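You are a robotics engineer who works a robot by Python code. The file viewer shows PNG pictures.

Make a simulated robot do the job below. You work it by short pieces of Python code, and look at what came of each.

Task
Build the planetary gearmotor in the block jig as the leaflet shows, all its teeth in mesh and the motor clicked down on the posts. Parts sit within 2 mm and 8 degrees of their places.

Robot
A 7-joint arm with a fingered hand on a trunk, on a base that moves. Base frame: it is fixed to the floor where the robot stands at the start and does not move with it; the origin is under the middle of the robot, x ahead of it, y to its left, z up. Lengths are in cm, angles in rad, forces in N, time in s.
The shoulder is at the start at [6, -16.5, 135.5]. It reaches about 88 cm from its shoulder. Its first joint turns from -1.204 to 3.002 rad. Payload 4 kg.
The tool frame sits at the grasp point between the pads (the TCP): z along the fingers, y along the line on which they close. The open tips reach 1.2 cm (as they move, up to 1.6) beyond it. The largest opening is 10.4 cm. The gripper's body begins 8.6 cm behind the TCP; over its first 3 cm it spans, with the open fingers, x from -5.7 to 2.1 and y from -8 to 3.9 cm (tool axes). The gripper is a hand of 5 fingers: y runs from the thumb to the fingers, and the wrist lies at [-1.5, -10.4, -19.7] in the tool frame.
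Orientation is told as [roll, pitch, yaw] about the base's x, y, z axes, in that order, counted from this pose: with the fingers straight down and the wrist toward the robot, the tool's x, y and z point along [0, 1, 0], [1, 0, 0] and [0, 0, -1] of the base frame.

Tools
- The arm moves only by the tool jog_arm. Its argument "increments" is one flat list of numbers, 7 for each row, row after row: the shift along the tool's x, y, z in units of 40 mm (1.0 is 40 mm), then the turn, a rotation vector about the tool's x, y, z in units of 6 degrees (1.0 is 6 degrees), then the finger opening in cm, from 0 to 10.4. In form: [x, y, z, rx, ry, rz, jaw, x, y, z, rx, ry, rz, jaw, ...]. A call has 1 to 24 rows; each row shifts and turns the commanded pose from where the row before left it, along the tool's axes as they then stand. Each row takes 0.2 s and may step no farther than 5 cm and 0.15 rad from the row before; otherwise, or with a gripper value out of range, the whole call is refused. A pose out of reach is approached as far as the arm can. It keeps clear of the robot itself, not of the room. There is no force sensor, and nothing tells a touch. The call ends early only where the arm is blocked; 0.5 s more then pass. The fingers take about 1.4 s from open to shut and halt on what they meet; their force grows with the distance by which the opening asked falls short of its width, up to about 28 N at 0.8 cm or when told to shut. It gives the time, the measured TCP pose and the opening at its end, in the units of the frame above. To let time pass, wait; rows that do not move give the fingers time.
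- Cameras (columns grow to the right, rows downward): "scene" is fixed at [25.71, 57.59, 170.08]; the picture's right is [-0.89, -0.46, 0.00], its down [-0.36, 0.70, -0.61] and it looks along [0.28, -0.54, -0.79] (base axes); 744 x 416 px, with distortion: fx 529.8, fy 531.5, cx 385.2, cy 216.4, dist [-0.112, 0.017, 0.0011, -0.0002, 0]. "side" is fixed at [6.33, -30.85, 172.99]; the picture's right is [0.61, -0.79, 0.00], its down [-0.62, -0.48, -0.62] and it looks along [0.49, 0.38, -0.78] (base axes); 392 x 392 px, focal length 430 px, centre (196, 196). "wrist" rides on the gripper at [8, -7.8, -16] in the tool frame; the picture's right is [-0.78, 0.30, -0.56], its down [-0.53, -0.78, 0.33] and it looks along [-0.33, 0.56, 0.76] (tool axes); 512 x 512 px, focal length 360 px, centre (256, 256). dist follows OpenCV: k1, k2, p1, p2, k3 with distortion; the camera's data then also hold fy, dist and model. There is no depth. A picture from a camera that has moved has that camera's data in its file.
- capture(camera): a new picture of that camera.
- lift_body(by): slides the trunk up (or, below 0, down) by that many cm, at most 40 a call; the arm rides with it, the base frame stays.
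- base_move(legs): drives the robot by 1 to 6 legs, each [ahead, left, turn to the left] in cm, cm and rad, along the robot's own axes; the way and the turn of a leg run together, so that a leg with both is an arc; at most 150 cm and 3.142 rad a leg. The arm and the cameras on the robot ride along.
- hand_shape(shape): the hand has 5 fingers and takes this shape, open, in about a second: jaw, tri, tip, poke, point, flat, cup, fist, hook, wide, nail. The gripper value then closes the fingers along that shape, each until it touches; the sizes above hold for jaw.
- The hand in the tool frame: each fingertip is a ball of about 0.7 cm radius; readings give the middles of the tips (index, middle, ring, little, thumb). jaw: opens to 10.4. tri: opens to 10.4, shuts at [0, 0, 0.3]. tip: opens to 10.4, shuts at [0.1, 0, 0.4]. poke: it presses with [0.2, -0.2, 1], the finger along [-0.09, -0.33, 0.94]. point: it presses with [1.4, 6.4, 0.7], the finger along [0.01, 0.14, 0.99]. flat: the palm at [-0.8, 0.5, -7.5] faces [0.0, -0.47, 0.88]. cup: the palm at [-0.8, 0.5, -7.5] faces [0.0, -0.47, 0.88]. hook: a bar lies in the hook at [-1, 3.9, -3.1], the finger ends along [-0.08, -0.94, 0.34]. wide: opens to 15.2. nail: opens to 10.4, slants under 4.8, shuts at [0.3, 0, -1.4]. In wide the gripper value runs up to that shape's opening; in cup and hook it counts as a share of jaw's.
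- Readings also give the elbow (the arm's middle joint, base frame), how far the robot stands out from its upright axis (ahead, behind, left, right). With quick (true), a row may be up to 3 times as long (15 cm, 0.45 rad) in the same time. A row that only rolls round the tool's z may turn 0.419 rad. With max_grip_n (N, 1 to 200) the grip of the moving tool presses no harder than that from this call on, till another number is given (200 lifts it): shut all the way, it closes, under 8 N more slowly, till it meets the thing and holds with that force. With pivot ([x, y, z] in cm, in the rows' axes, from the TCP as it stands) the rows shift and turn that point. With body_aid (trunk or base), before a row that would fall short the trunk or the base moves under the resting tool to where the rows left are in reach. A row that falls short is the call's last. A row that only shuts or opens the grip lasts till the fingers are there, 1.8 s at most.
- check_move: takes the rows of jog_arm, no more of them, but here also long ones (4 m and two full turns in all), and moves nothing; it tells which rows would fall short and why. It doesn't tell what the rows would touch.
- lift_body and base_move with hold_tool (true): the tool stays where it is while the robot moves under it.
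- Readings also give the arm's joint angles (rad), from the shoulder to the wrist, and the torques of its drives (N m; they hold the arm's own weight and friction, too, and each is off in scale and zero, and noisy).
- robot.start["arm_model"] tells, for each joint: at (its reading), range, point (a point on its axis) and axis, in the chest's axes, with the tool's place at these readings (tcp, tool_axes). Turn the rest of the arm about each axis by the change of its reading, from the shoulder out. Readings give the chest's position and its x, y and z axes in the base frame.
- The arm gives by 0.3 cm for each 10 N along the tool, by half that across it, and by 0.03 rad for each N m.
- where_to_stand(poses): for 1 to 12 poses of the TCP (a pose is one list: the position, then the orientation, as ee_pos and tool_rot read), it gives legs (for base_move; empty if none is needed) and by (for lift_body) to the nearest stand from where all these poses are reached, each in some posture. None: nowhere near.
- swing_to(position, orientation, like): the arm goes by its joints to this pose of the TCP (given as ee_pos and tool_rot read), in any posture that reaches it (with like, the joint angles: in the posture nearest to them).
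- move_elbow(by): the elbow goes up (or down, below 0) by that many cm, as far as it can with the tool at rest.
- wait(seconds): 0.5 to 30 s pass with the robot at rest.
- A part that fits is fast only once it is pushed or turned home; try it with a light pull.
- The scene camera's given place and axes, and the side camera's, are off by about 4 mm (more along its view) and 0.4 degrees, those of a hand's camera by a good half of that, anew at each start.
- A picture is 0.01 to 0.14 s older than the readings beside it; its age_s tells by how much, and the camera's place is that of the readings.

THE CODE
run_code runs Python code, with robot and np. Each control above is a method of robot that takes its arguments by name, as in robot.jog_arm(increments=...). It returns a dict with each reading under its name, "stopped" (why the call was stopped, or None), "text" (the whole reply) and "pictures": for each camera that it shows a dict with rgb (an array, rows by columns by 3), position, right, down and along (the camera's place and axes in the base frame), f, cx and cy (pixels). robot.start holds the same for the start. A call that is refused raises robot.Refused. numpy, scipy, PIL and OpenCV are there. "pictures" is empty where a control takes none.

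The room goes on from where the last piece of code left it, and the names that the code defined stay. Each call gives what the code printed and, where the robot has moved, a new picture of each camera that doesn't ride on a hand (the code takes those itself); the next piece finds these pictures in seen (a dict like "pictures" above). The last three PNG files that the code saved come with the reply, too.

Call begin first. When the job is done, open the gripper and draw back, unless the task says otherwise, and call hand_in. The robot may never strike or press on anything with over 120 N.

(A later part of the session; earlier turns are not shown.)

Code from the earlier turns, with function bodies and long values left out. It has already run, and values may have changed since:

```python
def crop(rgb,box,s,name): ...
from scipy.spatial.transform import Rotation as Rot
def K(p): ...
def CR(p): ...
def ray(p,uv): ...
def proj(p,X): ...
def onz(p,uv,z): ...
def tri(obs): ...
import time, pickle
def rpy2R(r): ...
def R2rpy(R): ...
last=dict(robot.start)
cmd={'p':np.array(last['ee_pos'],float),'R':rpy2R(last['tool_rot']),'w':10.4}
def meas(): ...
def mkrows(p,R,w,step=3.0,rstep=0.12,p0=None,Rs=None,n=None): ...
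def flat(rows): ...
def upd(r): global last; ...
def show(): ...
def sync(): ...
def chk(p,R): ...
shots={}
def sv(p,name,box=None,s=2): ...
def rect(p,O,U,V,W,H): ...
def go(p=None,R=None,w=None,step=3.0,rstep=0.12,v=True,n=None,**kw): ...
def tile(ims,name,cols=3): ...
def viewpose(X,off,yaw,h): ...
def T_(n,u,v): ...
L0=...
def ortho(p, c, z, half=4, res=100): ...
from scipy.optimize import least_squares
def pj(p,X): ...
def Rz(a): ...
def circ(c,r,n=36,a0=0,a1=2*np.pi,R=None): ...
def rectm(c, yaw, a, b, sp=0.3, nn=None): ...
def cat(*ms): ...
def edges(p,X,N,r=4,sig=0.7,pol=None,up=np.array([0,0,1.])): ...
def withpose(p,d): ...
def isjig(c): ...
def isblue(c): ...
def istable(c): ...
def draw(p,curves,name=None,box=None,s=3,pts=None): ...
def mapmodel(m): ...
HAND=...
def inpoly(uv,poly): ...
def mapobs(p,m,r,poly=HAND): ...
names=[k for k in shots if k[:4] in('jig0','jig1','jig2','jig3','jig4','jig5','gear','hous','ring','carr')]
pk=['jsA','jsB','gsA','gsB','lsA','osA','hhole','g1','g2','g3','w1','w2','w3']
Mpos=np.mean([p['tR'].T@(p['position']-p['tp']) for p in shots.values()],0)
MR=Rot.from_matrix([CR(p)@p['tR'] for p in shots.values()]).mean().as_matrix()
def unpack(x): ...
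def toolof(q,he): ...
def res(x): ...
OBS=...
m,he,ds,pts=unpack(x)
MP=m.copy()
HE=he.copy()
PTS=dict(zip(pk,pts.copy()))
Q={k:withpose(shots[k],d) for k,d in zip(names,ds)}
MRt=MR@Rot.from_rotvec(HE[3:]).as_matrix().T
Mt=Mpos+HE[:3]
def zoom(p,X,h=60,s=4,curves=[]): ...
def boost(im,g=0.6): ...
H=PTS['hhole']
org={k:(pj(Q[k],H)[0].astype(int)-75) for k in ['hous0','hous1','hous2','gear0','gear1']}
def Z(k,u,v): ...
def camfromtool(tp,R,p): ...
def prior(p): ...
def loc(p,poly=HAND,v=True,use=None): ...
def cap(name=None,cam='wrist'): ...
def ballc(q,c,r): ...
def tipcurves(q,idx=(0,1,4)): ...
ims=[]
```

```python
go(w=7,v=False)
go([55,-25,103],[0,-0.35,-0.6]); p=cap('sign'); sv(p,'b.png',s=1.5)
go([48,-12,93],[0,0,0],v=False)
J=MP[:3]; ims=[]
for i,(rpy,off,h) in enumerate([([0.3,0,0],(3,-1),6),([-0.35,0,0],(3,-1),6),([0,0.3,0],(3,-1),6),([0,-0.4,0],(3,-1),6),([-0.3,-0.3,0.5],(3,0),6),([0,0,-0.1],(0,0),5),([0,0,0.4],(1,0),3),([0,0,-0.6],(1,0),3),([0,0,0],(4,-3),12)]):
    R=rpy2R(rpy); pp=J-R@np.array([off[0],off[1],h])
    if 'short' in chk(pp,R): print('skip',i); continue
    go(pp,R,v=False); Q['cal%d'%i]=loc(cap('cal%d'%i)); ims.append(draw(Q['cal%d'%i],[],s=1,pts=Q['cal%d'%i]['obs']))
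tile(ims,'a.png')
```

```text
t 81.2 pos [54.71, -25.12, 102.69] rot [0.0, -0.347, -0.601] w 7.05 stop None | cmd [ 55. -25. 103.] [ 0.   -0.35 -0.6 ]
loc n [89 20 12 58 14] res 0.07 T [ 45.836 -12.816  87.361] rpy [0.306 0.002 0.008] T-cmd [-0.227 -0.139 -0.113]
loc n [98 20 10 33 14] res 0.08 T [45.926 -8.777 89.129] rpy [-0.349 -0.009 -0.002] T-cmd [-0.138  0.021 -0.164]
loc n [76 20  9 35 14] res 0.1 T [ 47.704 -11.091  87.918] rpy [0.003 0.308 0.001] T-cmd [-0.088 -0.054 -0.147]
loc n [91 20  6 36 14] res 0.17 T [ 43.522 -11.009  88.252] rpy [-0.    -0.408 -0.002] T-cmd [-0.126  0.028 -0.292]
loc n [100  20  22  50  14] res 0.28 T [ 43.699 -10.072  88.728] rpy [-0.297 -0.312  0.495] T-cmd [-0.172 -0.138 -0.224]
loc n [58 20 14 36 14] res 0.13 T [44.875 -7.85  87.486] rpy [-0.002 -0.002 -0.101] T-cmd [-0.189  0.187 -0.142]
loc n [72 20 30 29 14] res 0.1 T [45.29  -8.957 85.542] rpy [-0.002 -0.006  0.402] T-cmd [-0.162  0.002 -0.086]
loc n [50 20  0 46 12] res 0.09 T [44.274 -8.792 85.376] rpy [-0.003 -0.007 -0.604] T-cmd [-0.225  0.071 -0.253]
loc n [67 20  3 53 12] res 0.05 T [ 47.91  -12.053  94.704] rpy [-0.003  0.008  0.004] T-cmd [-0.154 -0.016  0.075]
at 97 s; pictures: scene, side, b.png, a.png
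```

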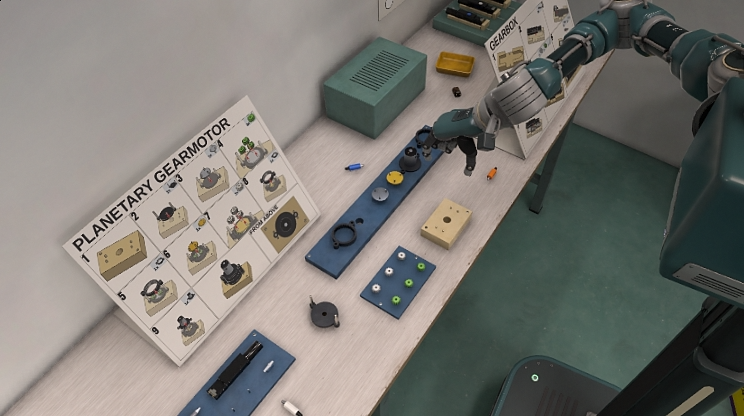

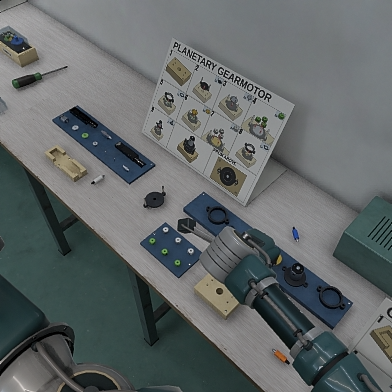

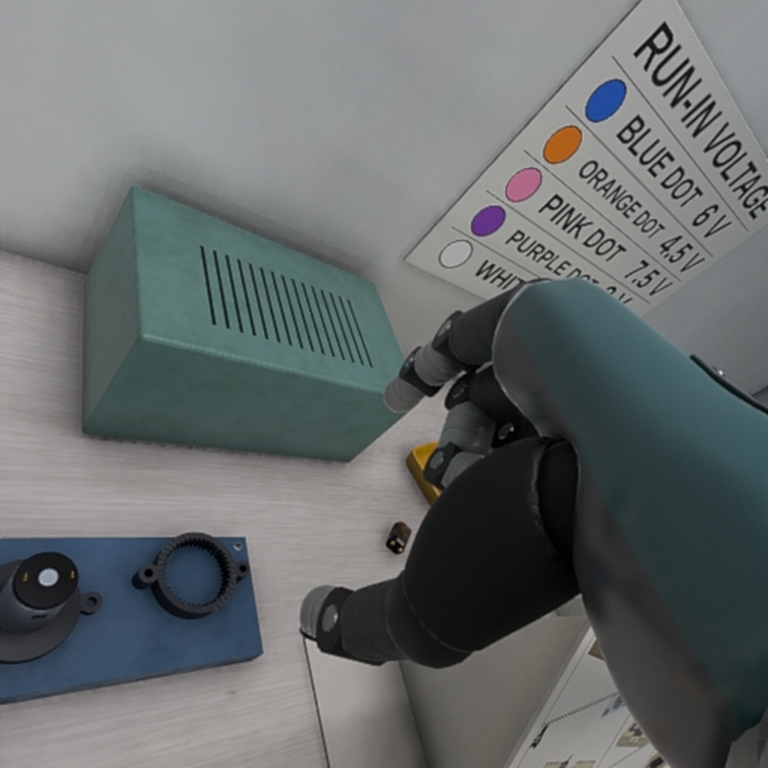

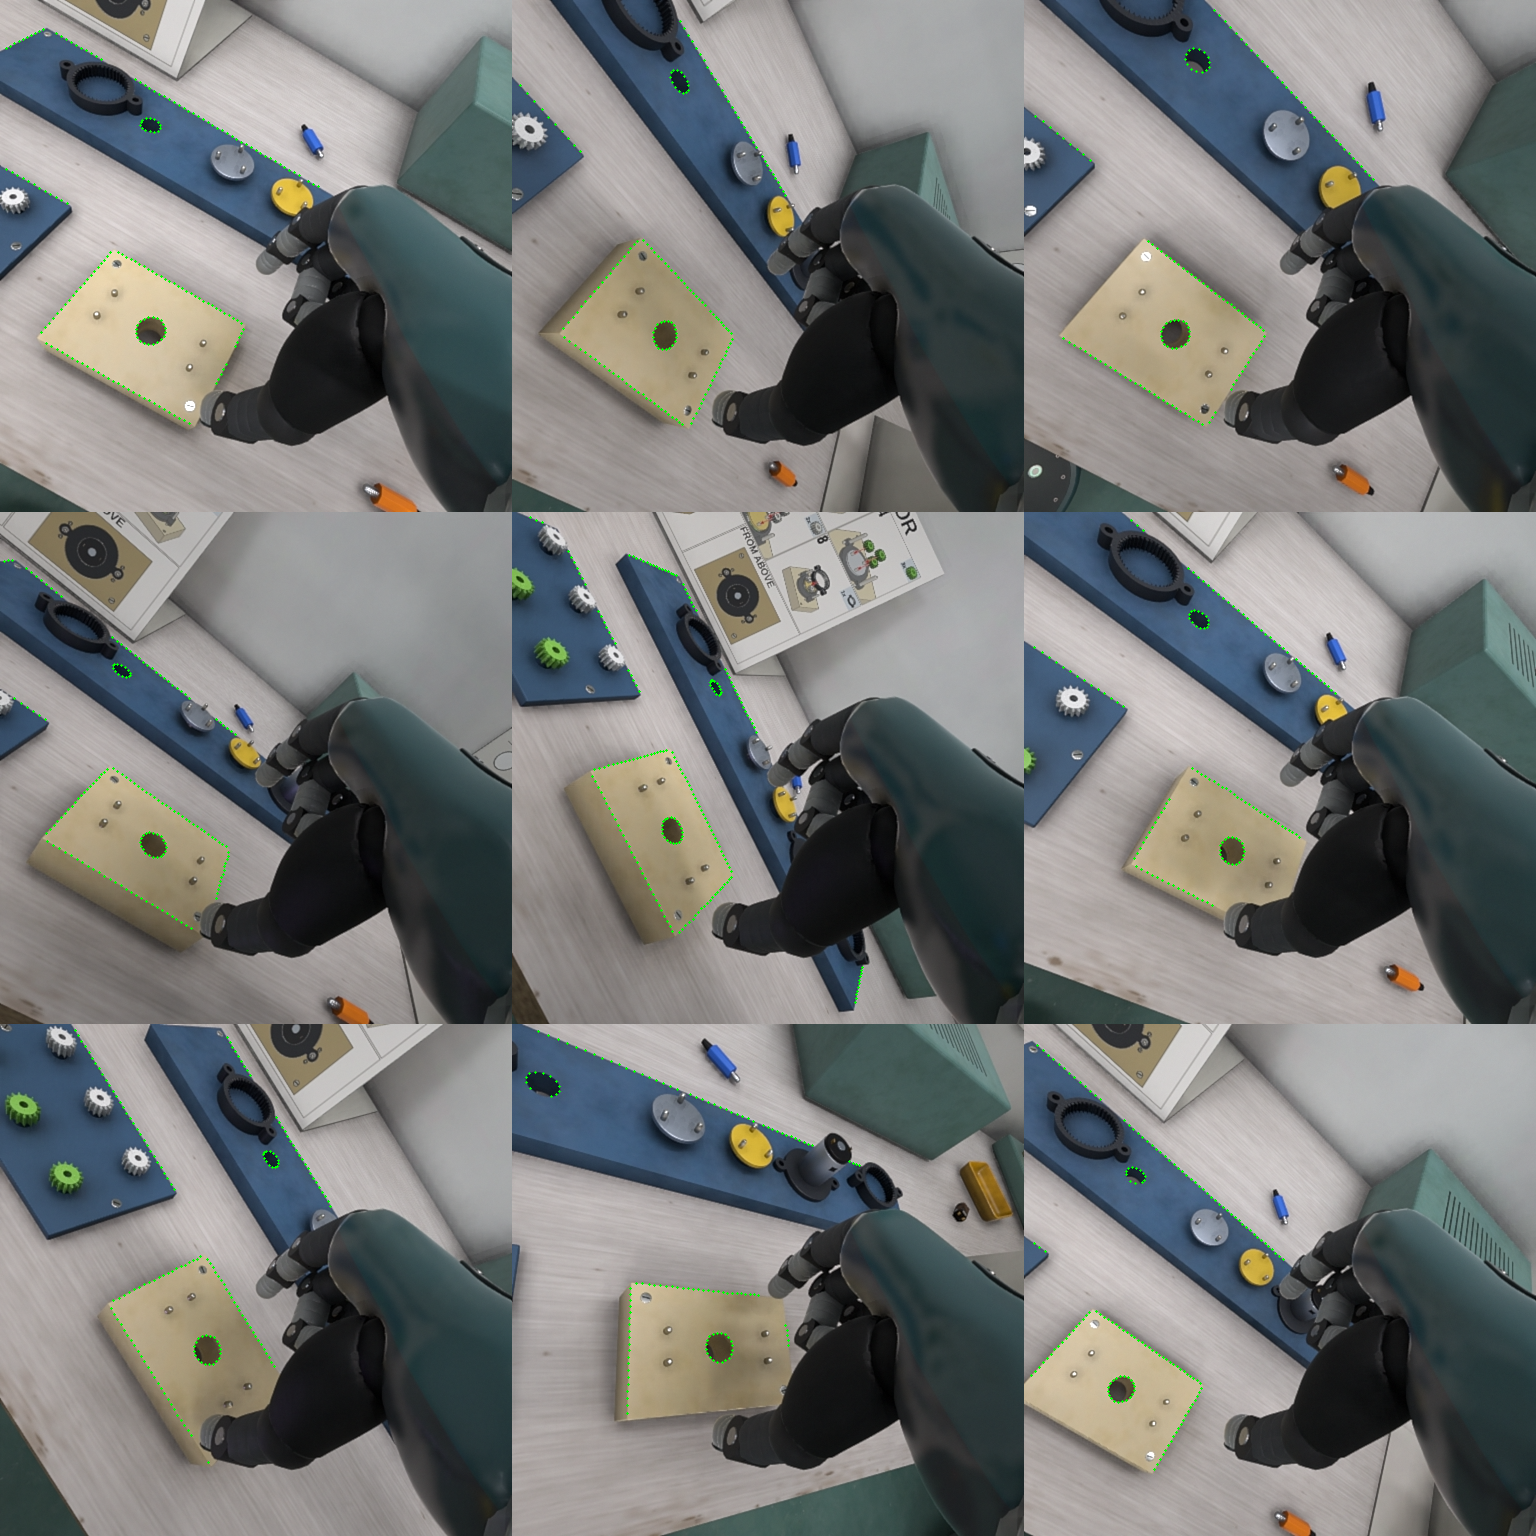

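```python
from scipy.sparse import lil_matrix
names=[k for k in Q]
MPb=MP.copy()
def dof(p,q): return np.concatenate([q['position']-p['position'],Rot.from_matrix(CR(q).T@CR(p)).as_rotvec()])
for k in names:
    p=shots[k]; p['right'],p['down'],p['along']=Rot.from_matrix(CR(p)).as_matrix()
NG=29
def unpack(x):
    n=len(names); return x[:22],x[22:28],x[NG:NG+6*n].reshape(n,6),x[NG+6*n:].reshape(-1,3)
def resk(k,d,m,he,df,pts,X):
    p=shots[k]; q=withpose(p,d); q['f']=p['f']+df; i,uv,n=OBS[k]
    out=[((pj(q,X[i])-uv)*n).sum(1)/0.3]
    tp,R=toolof(q,he); tp2,R2=toolof(p,np.zeros(6))
    out+=[(tp-p['tp'])/0.09,Rot.from_matrix(R@p['tR'].T).as_rotvec()/0.002,(tp-tp2)/0.09,Rot.from_matrix(R@R2.T).as_rotvec()/0.002]
    for kk,Xp in zip(pk,pts):
        for n_,u,v in L0[kk]:
            if n_==k: out.append((pj(q,Xp)[0]-[u%512-0.5,v%512-0.5])/0.5)
    return np.concatenate(out)
def res(x,sizes=False):
    m,he,ds,pts=unpack(x); X,N,lab=mapmodel(m)
    out=[resk(k,d,m,he,x[28],pts,X) for k,d in zip(names,ds)]
    out.append(np.concatenate([he[:3]/0.25,he[3:]/0.004,(m-MPb)/1.0,[x[28]/1.5]]))
    return [len(o) for o in out] if sizes else np.concatenate(out)
def jac(x):
    r0=res(x); sz=res(x,True); Jm=np.zeros((len(r0),len(x))); st=np.cumsum([0]+sz); n=len(names); e=1e-6
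    for j in list(range(NG))+list(range(NG+6*n,len(x))):
        y=x.copy(); y[j]+=e; Jm[:,j]=(res(y)-r0)/e
    for j in range(6):
        y=x.copy(); y[NG+j:NG+6*n:6]+=e; dr=(res(y)-r0)/e
        for k in range(n): Jm[st[k]:st[k+1],NG+6*k+j]=dr[st[k]:st[k+1]]
    return Jm
x=np.concatenate([MP,HE,[0],np.ravel([dof(shots[k],Q[k]) for k in names]),np.ravel([PTS[k] for k in pk])])
t0=time.time()
for r in(3,2):
    m,he,ds,pts=unpack(x); OBS={k:mapobs(withpose(shots[k],d),m,r) for k,d in zip(names,ds)}
    for it in range(6):
        r0=res(x); w=1/np.sqrt(1+(r0/2)**2); Jm=jac(x)*w[:,None]; x=x-np.linalg.lstsq(Jm,r0*w,rcond=None)[0]
    print(r,(res(x)**2).sum(),len(r0),time.time()-t0)
m,he,ds,pts=unpack(x); sd=np.sqrt(np.diag(np.linalg.inv(Jm.T@Jm))); print(m,sd[:22]); print(he,x[28],sd[22:29])
X,N,lab=mapmodel(m)
for k,d in zip(names,ds):
    q=withpose(shots[k],d); q['f']+=x[28]; i,uv,n=OBS[k]; tp,R=toolof(q,he); tp2,R2=toolof(shots[k],np.zeros(6)); p=shots[k]
    print(k,len(i),np.median(abs(((pj(q,X[i])-uv)*n).sum(1))).round(2),tp-(p['tp']+tp2)/2,Rot.from_matrix(R@R2.T).as_rotvec(),Rot.from_matrix(R@p['tR'].T).as_rotvec(),tp-p.get('cp',tp),Rot.from_matrix(R@p.get('cR',R).T).as_rotvec())
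```

```text
3 3650.7433650686326 3682 6.054418087005615
2 1591.3451941132853 3745 11.961693525314331
[45.002 -8.063 82.789 -0.115  3.398  4.989  0.847 47.927  8.708 80.953 -0.114  4.507  6.986 60.33  -9.833 81.811 -0.114  4.086 23.496 61.57   0.118
  0.836] [0.028 0.027 0.082 0.001 0.004 0.006 0.002 0.03  0.032 0.083 0.001 0.006 0.009 0.032 0.032 0.083 0.001 0.008 0.027 0.032 0.031 0.002]
[-0.269  0.249  0.301  0.001  0.     0.002] -0.8379304196795427 [0.03  0.032 0.088 0.001 0.    0.001 0.317]
jig0 170 0.07 [-0.06  -0.022  0.012] [ 0.001 -0.001 -0.001] [ 0.001 -0.     0.001] [0. 0. 0.] [0. 0. 0.]
jig1 183 0.07 [-0.066 -0.091 -0.004] [ 0.001 -0.    -0.   ] [ 0.001  0.    -0.   ] [0. 0. 0.] [0. 0. 0.]
jig2 166 0.06 [ 0.037 -0.023  0.01 ] [ 0.     0.    -0.001] [-0.001 -0.    -0.002] [0. 0. 0.] [0. 0. 0.]
jig3 179 0.08 [-0.065  0.059  0.131] [-0.002 -0.001 -0.001] [-0.001 -0.    -0.002] [0. 0. 0.] [0. 0. 0.]
jig4 127 0.08 [ 0.001 -0.062 -0.032] [ 0.001 -0.001  0.001] [ 0.001  0.002 -0.002] [0. 0. 0.] [0. 0. 0.]
jig5 133 0.05 [-0.036 -0.016  0.036] [-0.    -0.     0.002] [-0.001  0.001 -0.001] [0. 0. 0.] [0. 0. 0.]
gear0 143 0.07 [-0.011 -0.056 -0.003] [-0.001 -0.001 -0.001] [ 0.002 -0.004  0.   ] [0. 0. 0.] [0. 0. 0.]
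gear1 58 0.04 [ 0.007 -0.017 -0.024] [ 0.    -0.001  0.001] [ 0.001  0.001 -0.001] [0. 0. 0.] [0. 0. 0.]
gear2 167 0.04 [ 0.084  0.019 -0.058] [ 0.001 -0.001  0.001] [-0.     0.003  0.   ] [0. 0. 0.] [0. 0. 0.]
hous0 64 0.05 [-0.133 -0.028 -0.013] [ 0.001  0.001 -0.002] [ 0.002 -0.    -0.001] [0. 0. 0.] [0. 0. 0.]
hous1 20 0.04 [ 0.094 -0.007  0.041] [ 0.    -0.001  0.001] [-0.001  0.     0.003] [0. 0. 0.] [0. 0. 0.]
hous2 14 0.07 [-0.045 -0.04  -0.08 ] [ 0.  0. -0.] [ 0.     0.001 -0.   ] [0. 0. 0.] [0. 0. 0.]
ringa0 60 0.05 [0.068 0.016 0.017] [ 0.001  0.001 -0.001] [-0.001 -0.001  0.   ] [0. 0. 0.] [0. 0. 0.]
ringa1 96 0.1 [-0.006  0.428  0.584] [-0.003  0.013 -0.001] [-0.     0.014 -0.002] [0. 0. 0.] [0. 0. 0.]
carr0 64 0.03 [ 0.018 -0.026  0.03 ] [-0.001  0.     0.001] [ 0.    -0.001  0.001] [0. 0. 0.] [0. 0. 0.]
mot0 44 0.03 [ 0.004 -0.07   0.036] [-0.    -0.     0.001] [-0.001  0.    -0.   ] [-0.143  0.    -0.168] [-0.003 -0.002  0.002]
ringb0 43 0.04 [ 0.025 -0.046  0.019] [-0.     0.001  0.   ] [-0.001 -0.001  0.001] [ 0.012 -0.057 -0.138] [-0.003 -0.003  0.001]
ringb1 57 0.05 [-0.011  0.289  0.601] [-0.001 -0.     0.002] [ 0.001 -0.     0.001] [-0.278  0.213  0.38 ] [ 0.001 -0.    -0.001]
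cal0 192 0.05 [ 0.045  0.016 -0.029] [-0.     0.001  0.   ] [0.001 0.    0.001] [-0.257 -0.115 -0.108] [0.002 0.001 0.005]
cal1 185 0.07 [0.105 0.014 0.018] [0.001 0.001 0.001] [-0.001 -0.002 -0.   ] [-0.134 -0.065 -0.128] [ 0.002 -0.005 -0.   ]
cal2 154 0.08 [-0.047  0.092 -0.062] [-0.     0.002  0.001] [ 0.001 -0.     0.001] [-0.2   -0.094 -0.125] [ 0.004 -0.001  0.001]
cal3 164 0.07 [-0.01  -0.    -0.047] [-0.001 -0.001 -0.001] [ 0.001 -0.001 -0.001] [-0.061 -0.017 -0.227] [ 0. -0. -0.]
cal4 207 0.11 [ 0.03  -0.018 -0.019] [-0.     0.     0.001] [ 0.001 -0.002 -0.001] [-0.078 -0.146 -0.172] [ 0.005 -0.004 -0.   ]
cal5 141 0.05 [ 0.024  0.061 -0.101] [-0.     0.001  0.   ] [-0.    -0.     0.001] [-0.186  0.073 -0.095] [0.002 0.001 0.003]
cal6 164 0.05 [0.023 0.077 0.04 ] [-0. -0.  0.] [ 0.001  0.    -0.001] [-0.137 -0.047 -0.031] [-0.001 -0.003  0.003]
cal7 128 0.08 [-0.083 -0.048  0.013] [ 0.002  0.002 -0.   ] [ 0.002 -0.002  0.002] [-0.262 -0.023 -0.135] [-0.    -0.001  0.002]
cal8 155 0.03 [-0.005  0.029  0.008] [-0.    -0.     0.001] [-0.    -0.    -0.001] [-0.302 -0.041 -0.034] [-0.003 -0.001  0.005]
at 97 s; pictures: none, as the robot has not moved
```

```python
def priormask(x):
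    sz=res(x,True); st=np.cumsum([0]+sz); mk=np.zeros(st[-1],bool)
    for j,k in enumerate(names): n=len(OBS[k][0]); mk[st[j]+n:st[j]+n+12]=True
    return mk
for r in(3,2,2):
    m,he,ds,pts=unpack(x); OBS={k:mapobs(withpose(shots[k],d),m,r) for k,d in zip(names,ds)}; mk=priormask(x)
    for it in range(5):
        r0=res(x); w=np.where(mk,1,1/np.sqrt(1+(r0/2)**2)); Jm=jac(x)*w[:,None]; x=x-np.linalg.lstsq(Jm,r0*w,rcond=None)[0]
    print(r,(res(x)**2).sum(),len(r0))
m,he,ds,pts=unpack(x); print(m); print(he,x[28])
X,N,lab=mapmodel(m)
for k,d in zip(names,ds):
    q=withpose(shots[k],d); q['f']+=x[28]; i,uv,n=OBS[k]; tp,R=toolof(q,he); tp2,R2=toolof(shots[k],np.zeros(6)); p=shots[k]
    e=abs(((pj(q,X[i])-uv)*n).sum(1)); print(k,len(i),np.median(e).round(2),(e>0.6).sum(),tp-(p['tp']+tp2)/2,Rot.from_matrix(R@R2.T).as_rotvec())
    Q[k]=q
tile([draw(Q[k],[X],s=1.5,pts=OBS[k][1]) for k in ['ringa1','ringb1']],'a.png',2)
```

```text
3 2032.6057222967897 3710
2 1683.6111264599508 3747
2 1473.910735740715 3749
[44.996 -8.073 82.791 -0.116  3.4    4.992  0.848 47.935  8.711 80.959 -0.115  4.506  6.988 60.351 -9.839 81.832 -0.115  4.032 23.485 61.551  0.101
  0.835]
[-0.268  0.249  0.263  0.002  0.001  0.003] -0.7941742118727063
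jig0 170 0.07 2 [-0.06  -0.028 -0.002] [ 0.001 -0.    -0.001]
jig1 183 0.06 1 [-0.072 -0.096 -0.017] [ 0.001 -0.     0.   ]
jig2 167 0.07 1 [ 0.04  -0.034 -0.005] [ 0.     0.001 -0.001]
jig3 179 0.08 0 [-0.071  0.055  0.113] [-0.002 -0.001 -0.001]
jig4 127 0.08 0 [-0.002 -0.077 -0.047] [ 0.001 -0.001  0.001]
jig5 132 0.05 0 [-0.032 -0.025  0.017] [-0.     0.     0.002]
gear0 142 0.07 0 [ 0.004 -0.051 -0.018] [-0.002 -0.    -0.001]
gear1 58 0.04 0 [ 0.016 -0.006 -0.043] [ 0.    -0.001  0.   ]
gear2 167 0.05 0 [ 0.096  0.012 -0.092] [-0.    -0.001  0.   ]
hous0 64 0.05 0 [-0.103 -0.029 -0.045] [ 0.     0.001 -0.002]
hous1 20 0.05 0 [ 0.12  -0.002  0.03 ] [ 0.    -0.001  0.001]
hous2 14 0.07 0 [-0.018 -0.031 -0.099] [ 0.     0.    -0.001]
ringa0 60 0.04 0 [0.059 0.001 0.01 ] [ 0.001  0.001 -0.001]
ringa1 100 0.19 20 [-0.06   0.178  0.24 ] [-0.003 -0.001 -0.003]
carr0 64 0.03 0 [ 0.003 -0.038  0.007] [-0.001  0.     0.001]
mot0 44 0.03 0 [-0.025 -0.056  0.028] [-0.     0.     0.001]
ringb0 43 0.04 0 [-0.012 -0.035  0.009] [-0.     0.001 -0.   ]
ringb1 57 0.07 0 [0.01  0.1   0.222] [-0.    -0.001  0.002]
cal0 193 0.06 0 [ 0.047  0.011 -0.045] [0.    0.001 0.001]
cal1 185 0.08 2 [0.106 0.005 0.006] [0.001 0.002 0.001]
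cal2 154 0.08 0 [-0.047  0.084 -0.083] [0.    0.003 0.001]
cal3 164 0.08 0 [-0.007 -0.006 -0.056] [-0.001 -0.001 -0.001]
cal4 207 0.11 1 [ 0.031 -0.024 -0.031] [-0.     0.     0.001]
cal5 141 0.06 1 [ 0.027  0.058 -0.111] [-0.001  0.001  0.   ]
cal6 164 0.05 1 [0.019 0.075 0.025] [ 0. -0.  0.]
cal7 128 0.08 1 [-0.079 -0.056 -0.004] [ 0.002  0.002 -0.   ]
cal8 155 0.03 0 [ 0.008  0.016 -0.008] [-0.     0.001  0.001]
at 97 s; pictures: a.png
```

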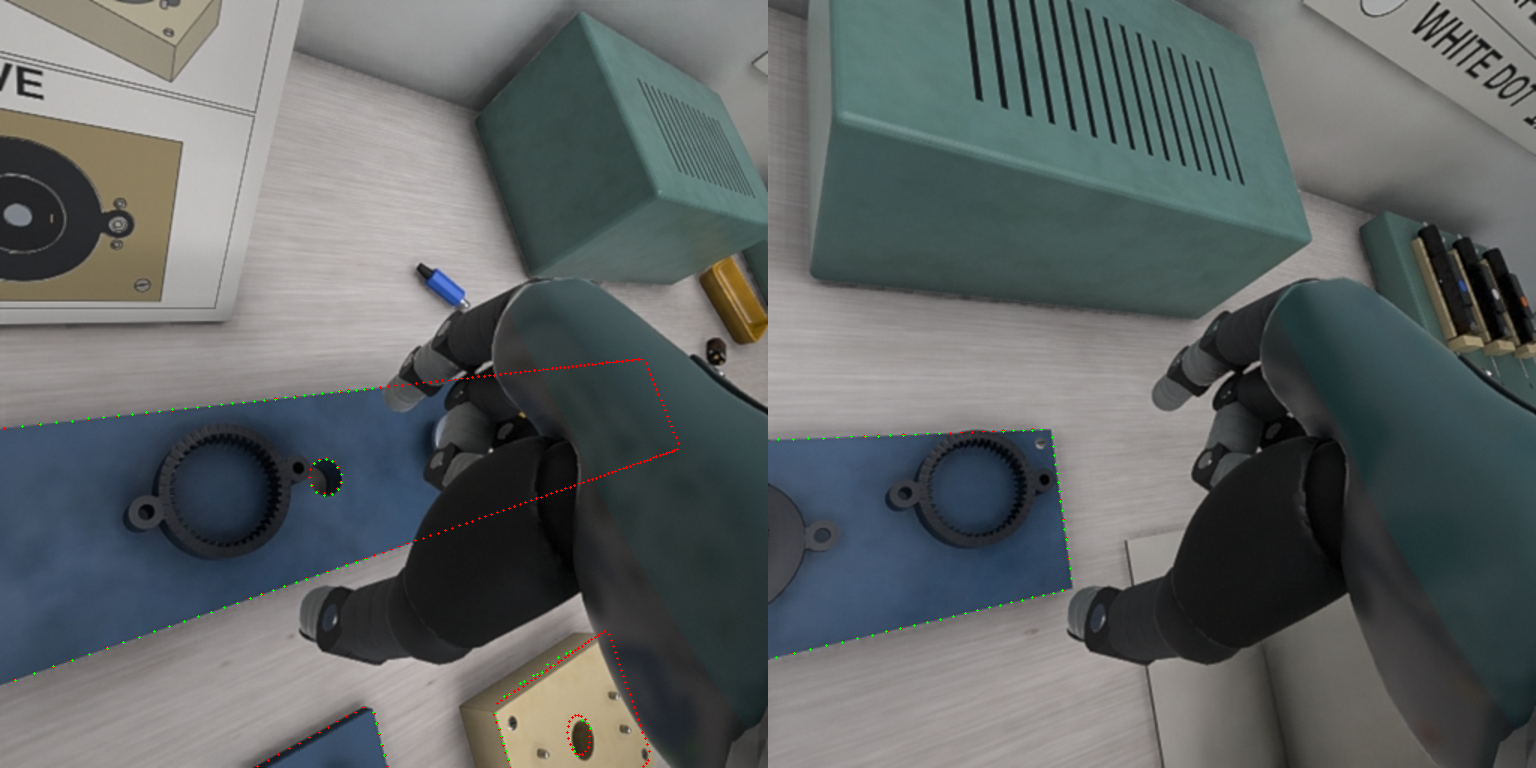

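```python
x[17]=4.0; x[13]+=0.03
HE=x[22:28].copy(); MRt=MR@Rot.from_rotvec(HE[3:]).as_matrix().T; Mt=Mpos+HE[:3]
for k in('ringa1','ringb1'):
    j=names.index(k); x[NG+6*j:NG+6*j+6]=dof(shots[k],prior(shots[k]))
for r in(3,2,2):
    m,he,ds,pts=unpack(x); OBS={k:mapobs(withpose(shots[k],d),m,r) for k,d in zip(names,ds)}; mk=priormask(x)
    for it in range(5):
        r0=res(x); w=np.where(mk,1,1/np.sqrt(1+(r0/2)**2)); Jm=jac(x)*w[:,None]; x=x-np.linalg.lstsq(Jm,r0*w,rcond=None)[0]
    print(r,(res(x)**2).sum(),len(r0))
m,he,ds,pts=unpack(x); print(m); print(he,x[28])
MP=m.copy(); HE=he.copy(); DF=x[28]; PTS=dict(zip(pk,pts.copy())); MRt=MR@Rot.from_rotvec(HE[3:]).as_matrix().T; Mt=Mpos+HE[:3]; print(Mt,PTS)
for k,d in zip(names,ds):
    q=withpose(shots[k],d); q['f']+=DF; q['T'],q['R']=toolof(q,HE); Q[k]=q
def camfromtool(tp,R,p):
    q=dict(p); q['position']=tp+R@Mt; q['right'],q['down'],q['along']=MRt@R.T; q['f']=359.7+DF; return q
print(Q['ringa1']['T']-shots['ringa1']['tp'])
for nm,o in dict(tipF=[('hous0',317,44),('hous1',931,96),('hous2',1493,197),('gear0',415,586),('gear1',940,723)],tipN=[('hous0',326,406),('hous1',718,364),('hous2',1162,249),('gear1',710,649)],
  baseF=[('hous0',255,97),('hous1',862,143),('hous2',1420,234),('gear0',392,708),('gear1',872,798)],baseN=[('hous0',258,427),('hous1',659,386),('hous2',1108,287),('gear1',655,737)]).items():
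    print(nm,tri([Z(*a) for a in o]))
tile([boost(ortho(Q[k],PTS['hhole'],PTS['hhole'][2],4.2,60)) for k in ['hous0','hous1','hous2','gear0','gear1']],'a.png')
tile([boost(zoom(Q[k],MP[:3],90,4),.8) for k in ['cal3','cal4']],'b.png',2)
```

```text
3 800.9003233904214 3720
2 808.7170782124151 3764
2 810.771646683658 3767
[45.016 -8.042 82.789 -0.115  3.396  4.986  0.847 47.949  8.723 80.949 -0.114  4.504  6.985 60.429 -9.821 81.807 -0.114  3.987 23.479 61.579  0.126
  0.836]
[-0.254  0.27   0.308  0.002  0.001  0.003] -0.6484246204376687
[  7.901  -7.383 -15.823] {'jsA': array([48.101, -4.148, 82.811]), 'jsB': array([ 41.953, -11.923,  82.822]), 'gsA': array([48.695, 15.109, 80.974]), 'gsB': array([47.212,  2.398, 81.043]), 'lsA': array([66.329, 12.451, 81.814]), 'osA': array([66.344, 31.576, 81.149]), 'hhole': array([56.849, 22.102, 81.681]), 'g1': array([46.223, 13.483, 82.219]), 'g2': array([45.701,  8.989, 82.29 ]), 'g3': array([45.193,  4.518, 82.272]), 'w1': array([50.806, 12.944, 82.31 ]), 'w2': array([50.265,  8.494, 82.309]), 'w3': array([49.757,  3.98 , 82.311])}
[-0.021  0.079  0.031]
tipF (array([59.876, 21.468, 84.788]), [0.06, 0.012, 0.043, 0.019, 0.062])
tipN (array([53.851, 22.72 , 84.776]), [0.015, 0.039, 0.068, 0.054])
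baseF (array([59.956, 21.467, 81.614]), [0.012, 0.053, 0.051, 0.148, 0.073])
baseN (array([53.872, 22.763, 81.627]), [0.018, 0.023, 0.045, 0.043])
at 97 s; pictures: a.png, b.png
```

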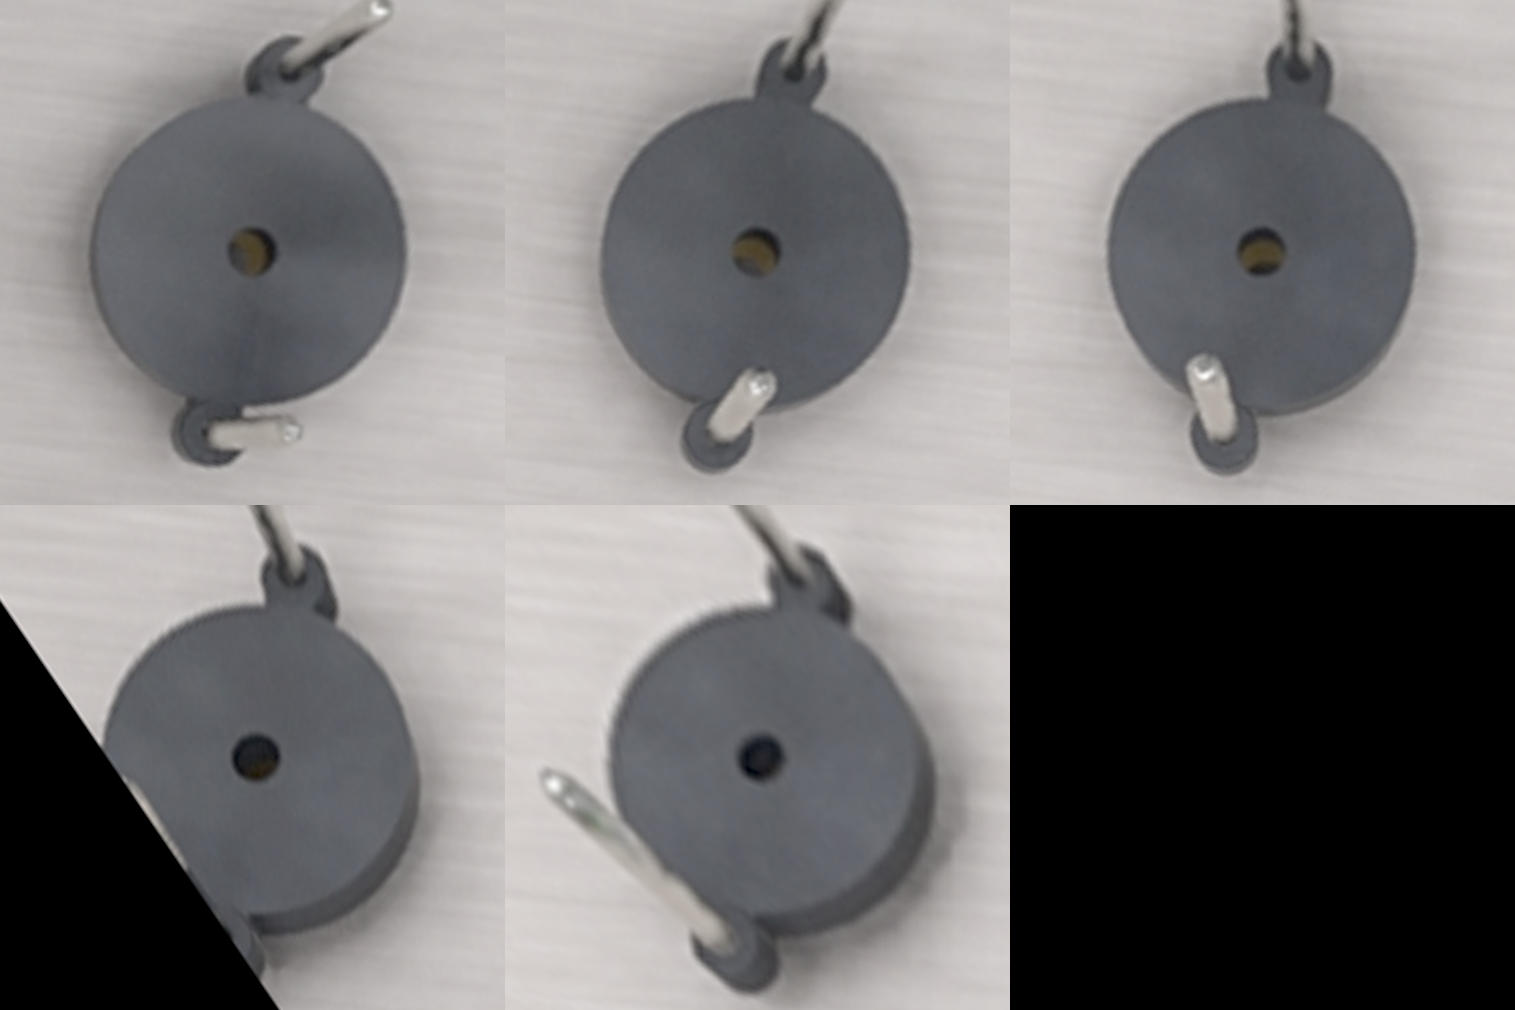

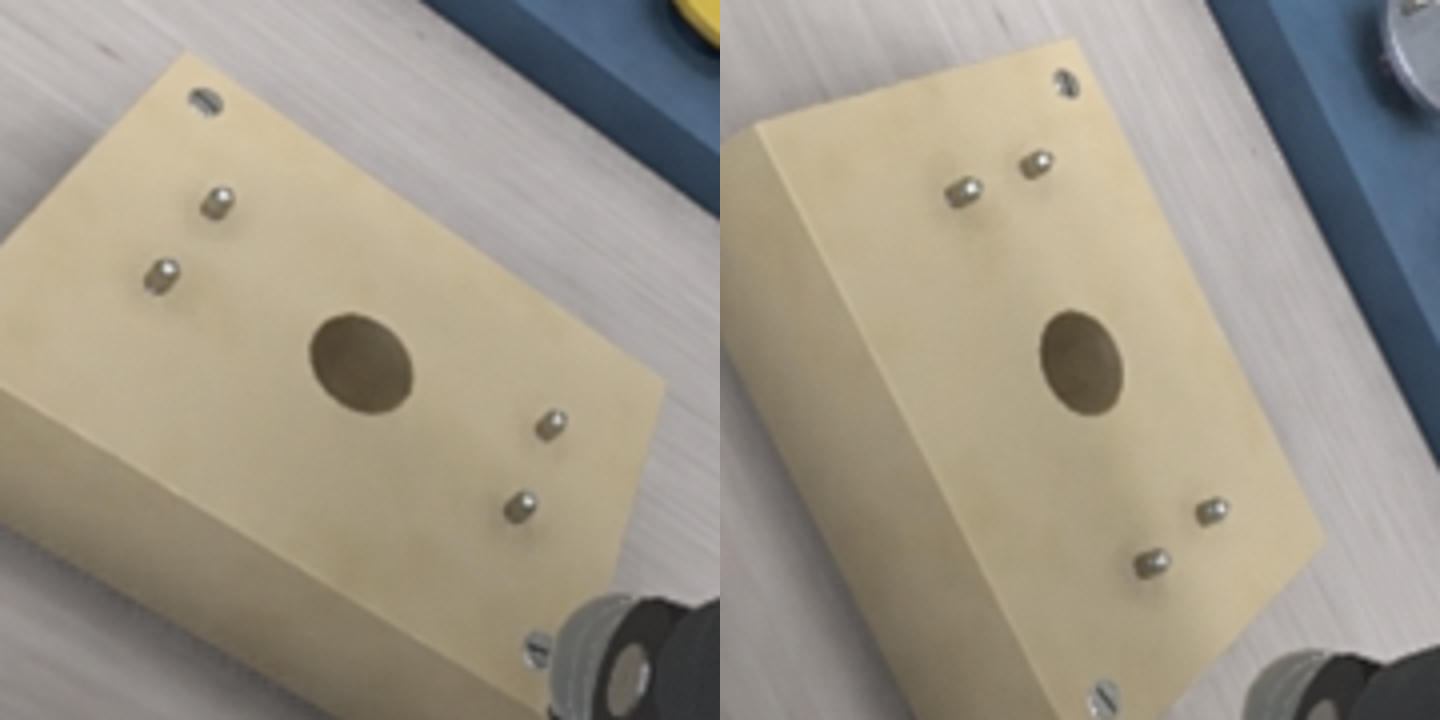

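```python
def toolray(uv):
    v=MRt.T@np.array([(uv[0]-256)/(359.7+DF),(uv[1]-256)/(359.7+DF),1]); return Mt,v/np.linalg.norm(v)
def onx(uv,x):
    o,v=toolray(uv); return o+v*(x-o[0])/v[0]
go([50,5,93],[0,0,0.6])
upd(robot.hand_shape(shape='tip')); go(w=5.5,v=False); q1=loc(cap())
upd(robot.hand_shape(shape='tri')); go(w=5.5,v=False); q2=loc(cap()); print(last['fingertips'])
tile([boost(draw(q,tipcurves(q,(0,1,2,4)),box=(190,190,390,450),s=3.5),.55) for q in(q1,q2)],'a.png',2)
for y in(0.85,1.1,1.364): print(y,chk([56.85,22.1,81.8],[0,0,y]).split('\n')[0])
```

```text
t 98.6 pos [49.88, 5.01, 92.92] rot [-0.006, -0.002, 0.598] w 7.05 stop None | cmd [50.  5. 93.] [0.  0.  0.6]
loc n [22  0 70 35  0] res 0.04 T [50.014  5.048 92.911] rpy [-0.004 -0.004  0.598] T-cmd [ 0.014  0.048 -0.089]
loc n [22  0 70 35  0] res 0.04 T [50.012  5.051 92.911] rpy [-0.004 -0.004  0.598] T-cmd [ 0.012  0.051 -0.089]
[[0.88, 3.51, 0.37], [-0.94, 3.59, 0.41], [-2.42, -0.63, -5.48], [-3.49, -0.75, -6.24], [-0.01, -3.54, 0.29]]
0.85 every row is in reach
1.1 every row is in reach
1.364 every row is in reach
at 103 s; pictures: scene, side, a.png
```

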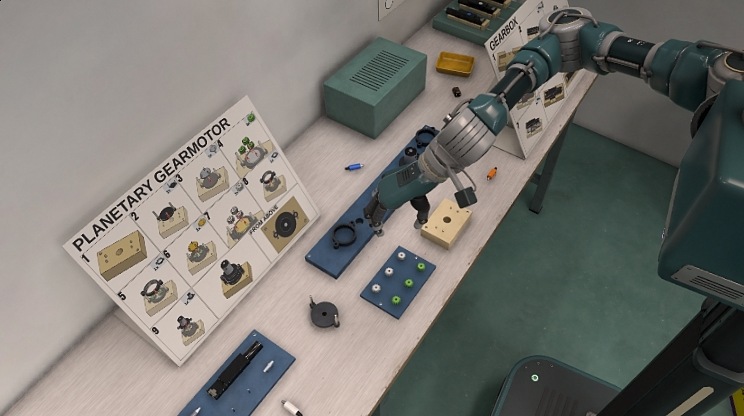

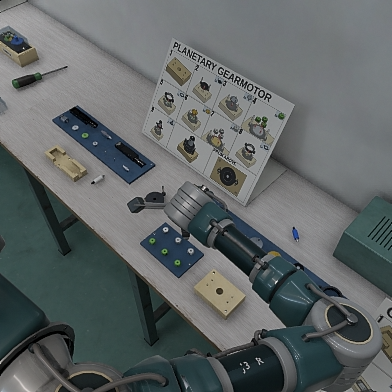

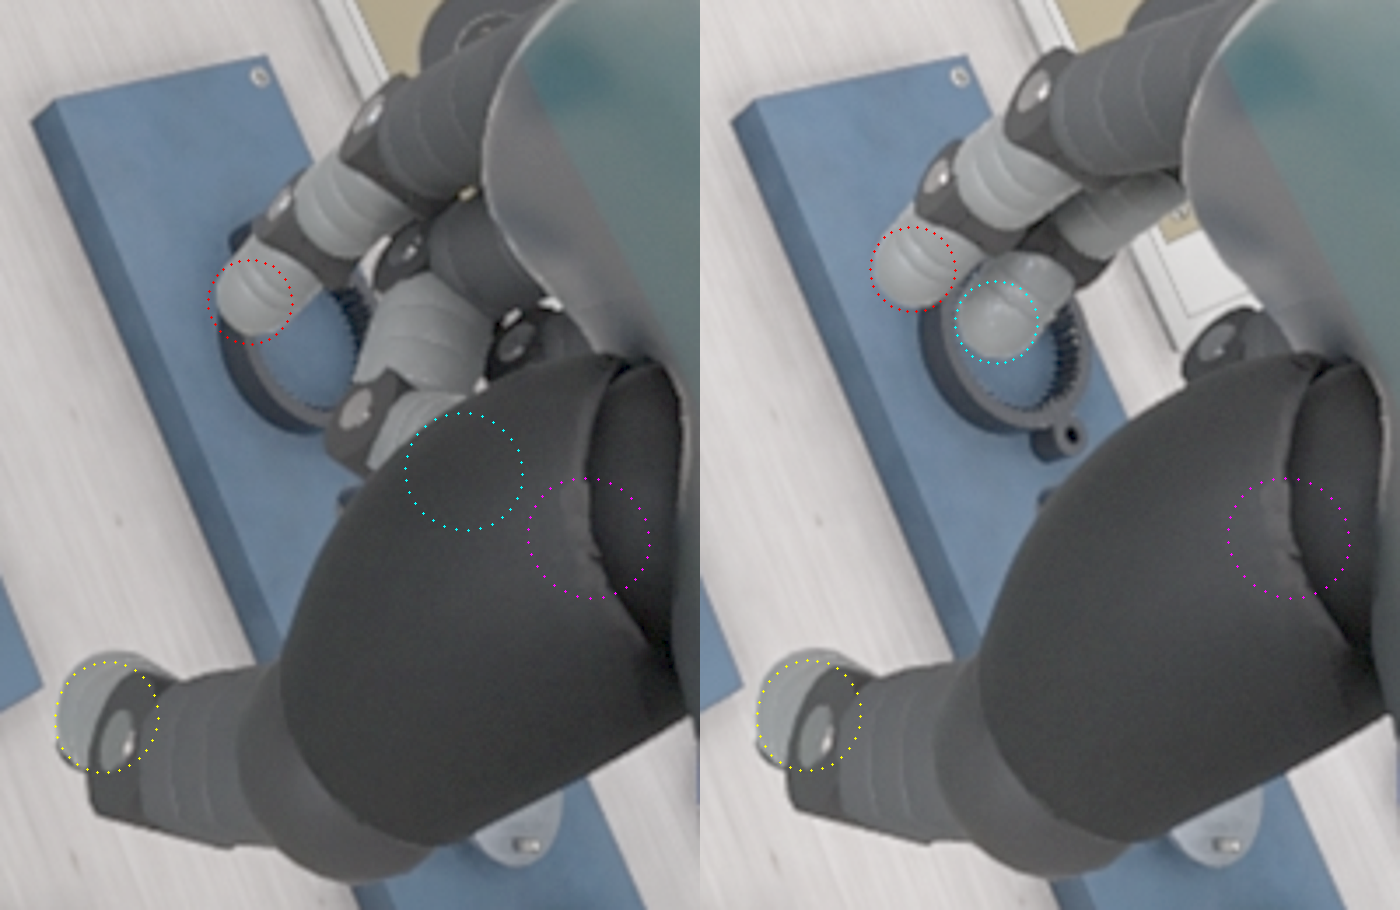

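```python
print('mid PIP',onx((304.9,261.4),-0.1),'mid DIP',onx((292.3,306.3),-0.2),'ring PIP',onx((337,287),-1.8))
print('idx PIP',onx((190+367/3.5,190+118/3.5),0.9),'idx DIP',onx((190+280/3.5,190+205/3.5),0.8),'thumb IP',onx((190+118/3.5,190+740/3.5),0.85))
go(w=7.0,v=False)
HY=np.arctan2(-1.274,6.055); print(HY)
Hc=np.array([56.87,22.10,81.66])
go([Hc[0],Hc[1],88],[0,0,HY+np.pi/2])
q=loc(cap('hpre')); Q['hpre']=q
def housc(c,yaw,R=None):
    R=Rz(yaw) if R is None else R; c=np.array(c)
    cs=[circ(c,2.55,60,R=R)[0],circ(c,0.4,16,R=R)[0]]
    for s in(1,-1): cs+=[circ(c+R@[s*3.1,0,0],0.56,16,R=R)[0],c+np.array([[s*3.1,0,h] for h in np.linspace(0,3.15,12)])@R.T]
    return np.vstack(cs)
draw(q,[housc(Hc,HY)],'a.png',s=2);
```

```text
mid PIP [-0.1    2.975 -3.5  ] mid DIP [-0.2    0.473 -3.341] ring PIP [-1.8    2.244 -4.221]
idx PIP [ 0.9    4.959 -3.148] idx DIP [ 0.8    4.243 -1.125] thumb IP [ 0.85  -4.292 -1.955]
-0.20737969669151293
t 106.4 pos [56.6, 22.02, 87.76] rot [-0.002, 0.004, 1.365] w 7.09 stop None | cmd [56.87 22.1  88.  ] [0.    0.    1.363]
loc n [0 0 5 0 0] res 0.06 T [56.656 22.022 87.771] rpy [-0.001  0.003  1.366] T-cmd [-0.214 -0.078 -0.229]
at 106 s; pictures: scene, side, a.png
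```

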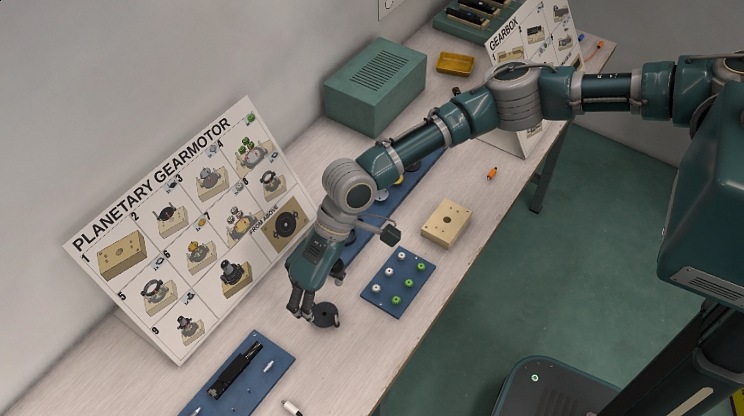

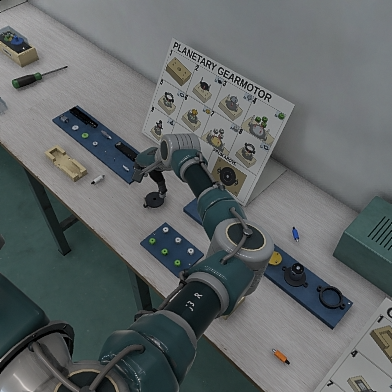

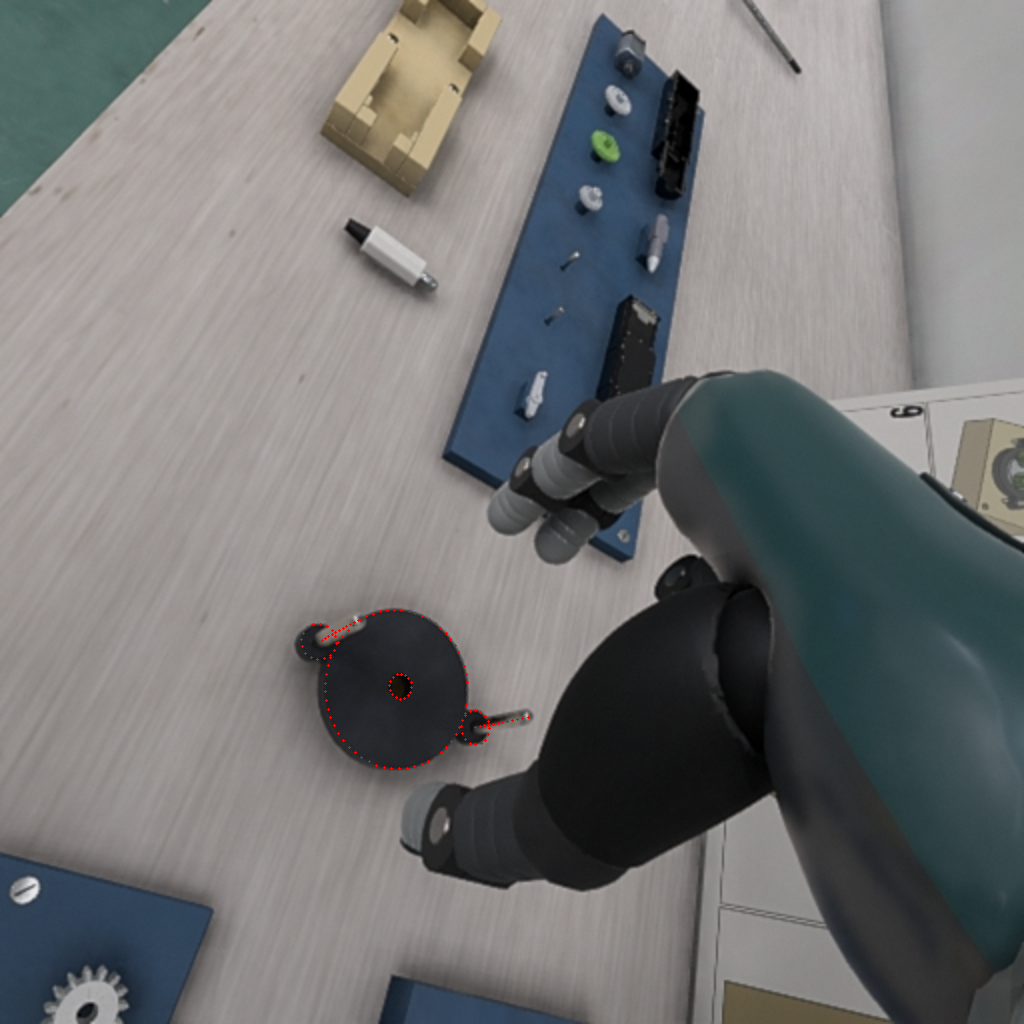

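```python
def goT(T,q,R=None,**kw):
    # go so that the true tool (as localised in q) reaches T
    dR=q['R']@q['cR'].T
    Rc=None if R is None else dR.T@(rpy2R(R) if np.ndim(R)==1 else R)
    return go(np.array(T)-(q['T']-q['cp']),Rc,**kw)
Rh=rpy2R([0,0,HY+np.pi/2])
Th=Hc-Rh@[0,0.08,0.15]; print(Th)
goT(Th+[0,0,2],q,Rh,step=1.5,w=6.3)
q=loc(cap()); a=draw(q,[housc(Hc,HY)]+tipcurves(q),box=(120,200,380,460),s=3)
goT(Th,q,Rh,step=0.7)
q=loc(cap()); b=draw(q,[housc(Hc,HY)]+tipcurves(q),box=(120,200,380,460),s=3)
tile([boost(a),boost(b)],'a.png',2)
```

```text
[56.854 22.022 81.81 ]
t 107.4 pos [56.82, 21.96, 83.79] rot [0.0, 0.004, 1.365] w 6.34 stop None | cmd [57.068 22.099 84.039] [ 0.001 -0.003  1.361]
loc n [0 0 3 0 0] res 0.06 T [56.954 21.924 83.823] rpy [0.    0.002 1.366] T-cmd [-0.113 -0.176 -0.216]
t 108.3 pos [56.77, 22.14, 81.86] rot [0.006, -0.005, 1.357] w 6.34 stop None | cmd [56.967 22.197 82.026] [ 0.    -0.005  1.358]
loc n [0 0 2 0 0] res 0.05 T [56.783 22.048 81.851] rpy [ 0.006 -0.005  1.358] T-cmd [-0.184 -0.149 -0.175]
at 108 s; pictures: scene, side, a.png
```

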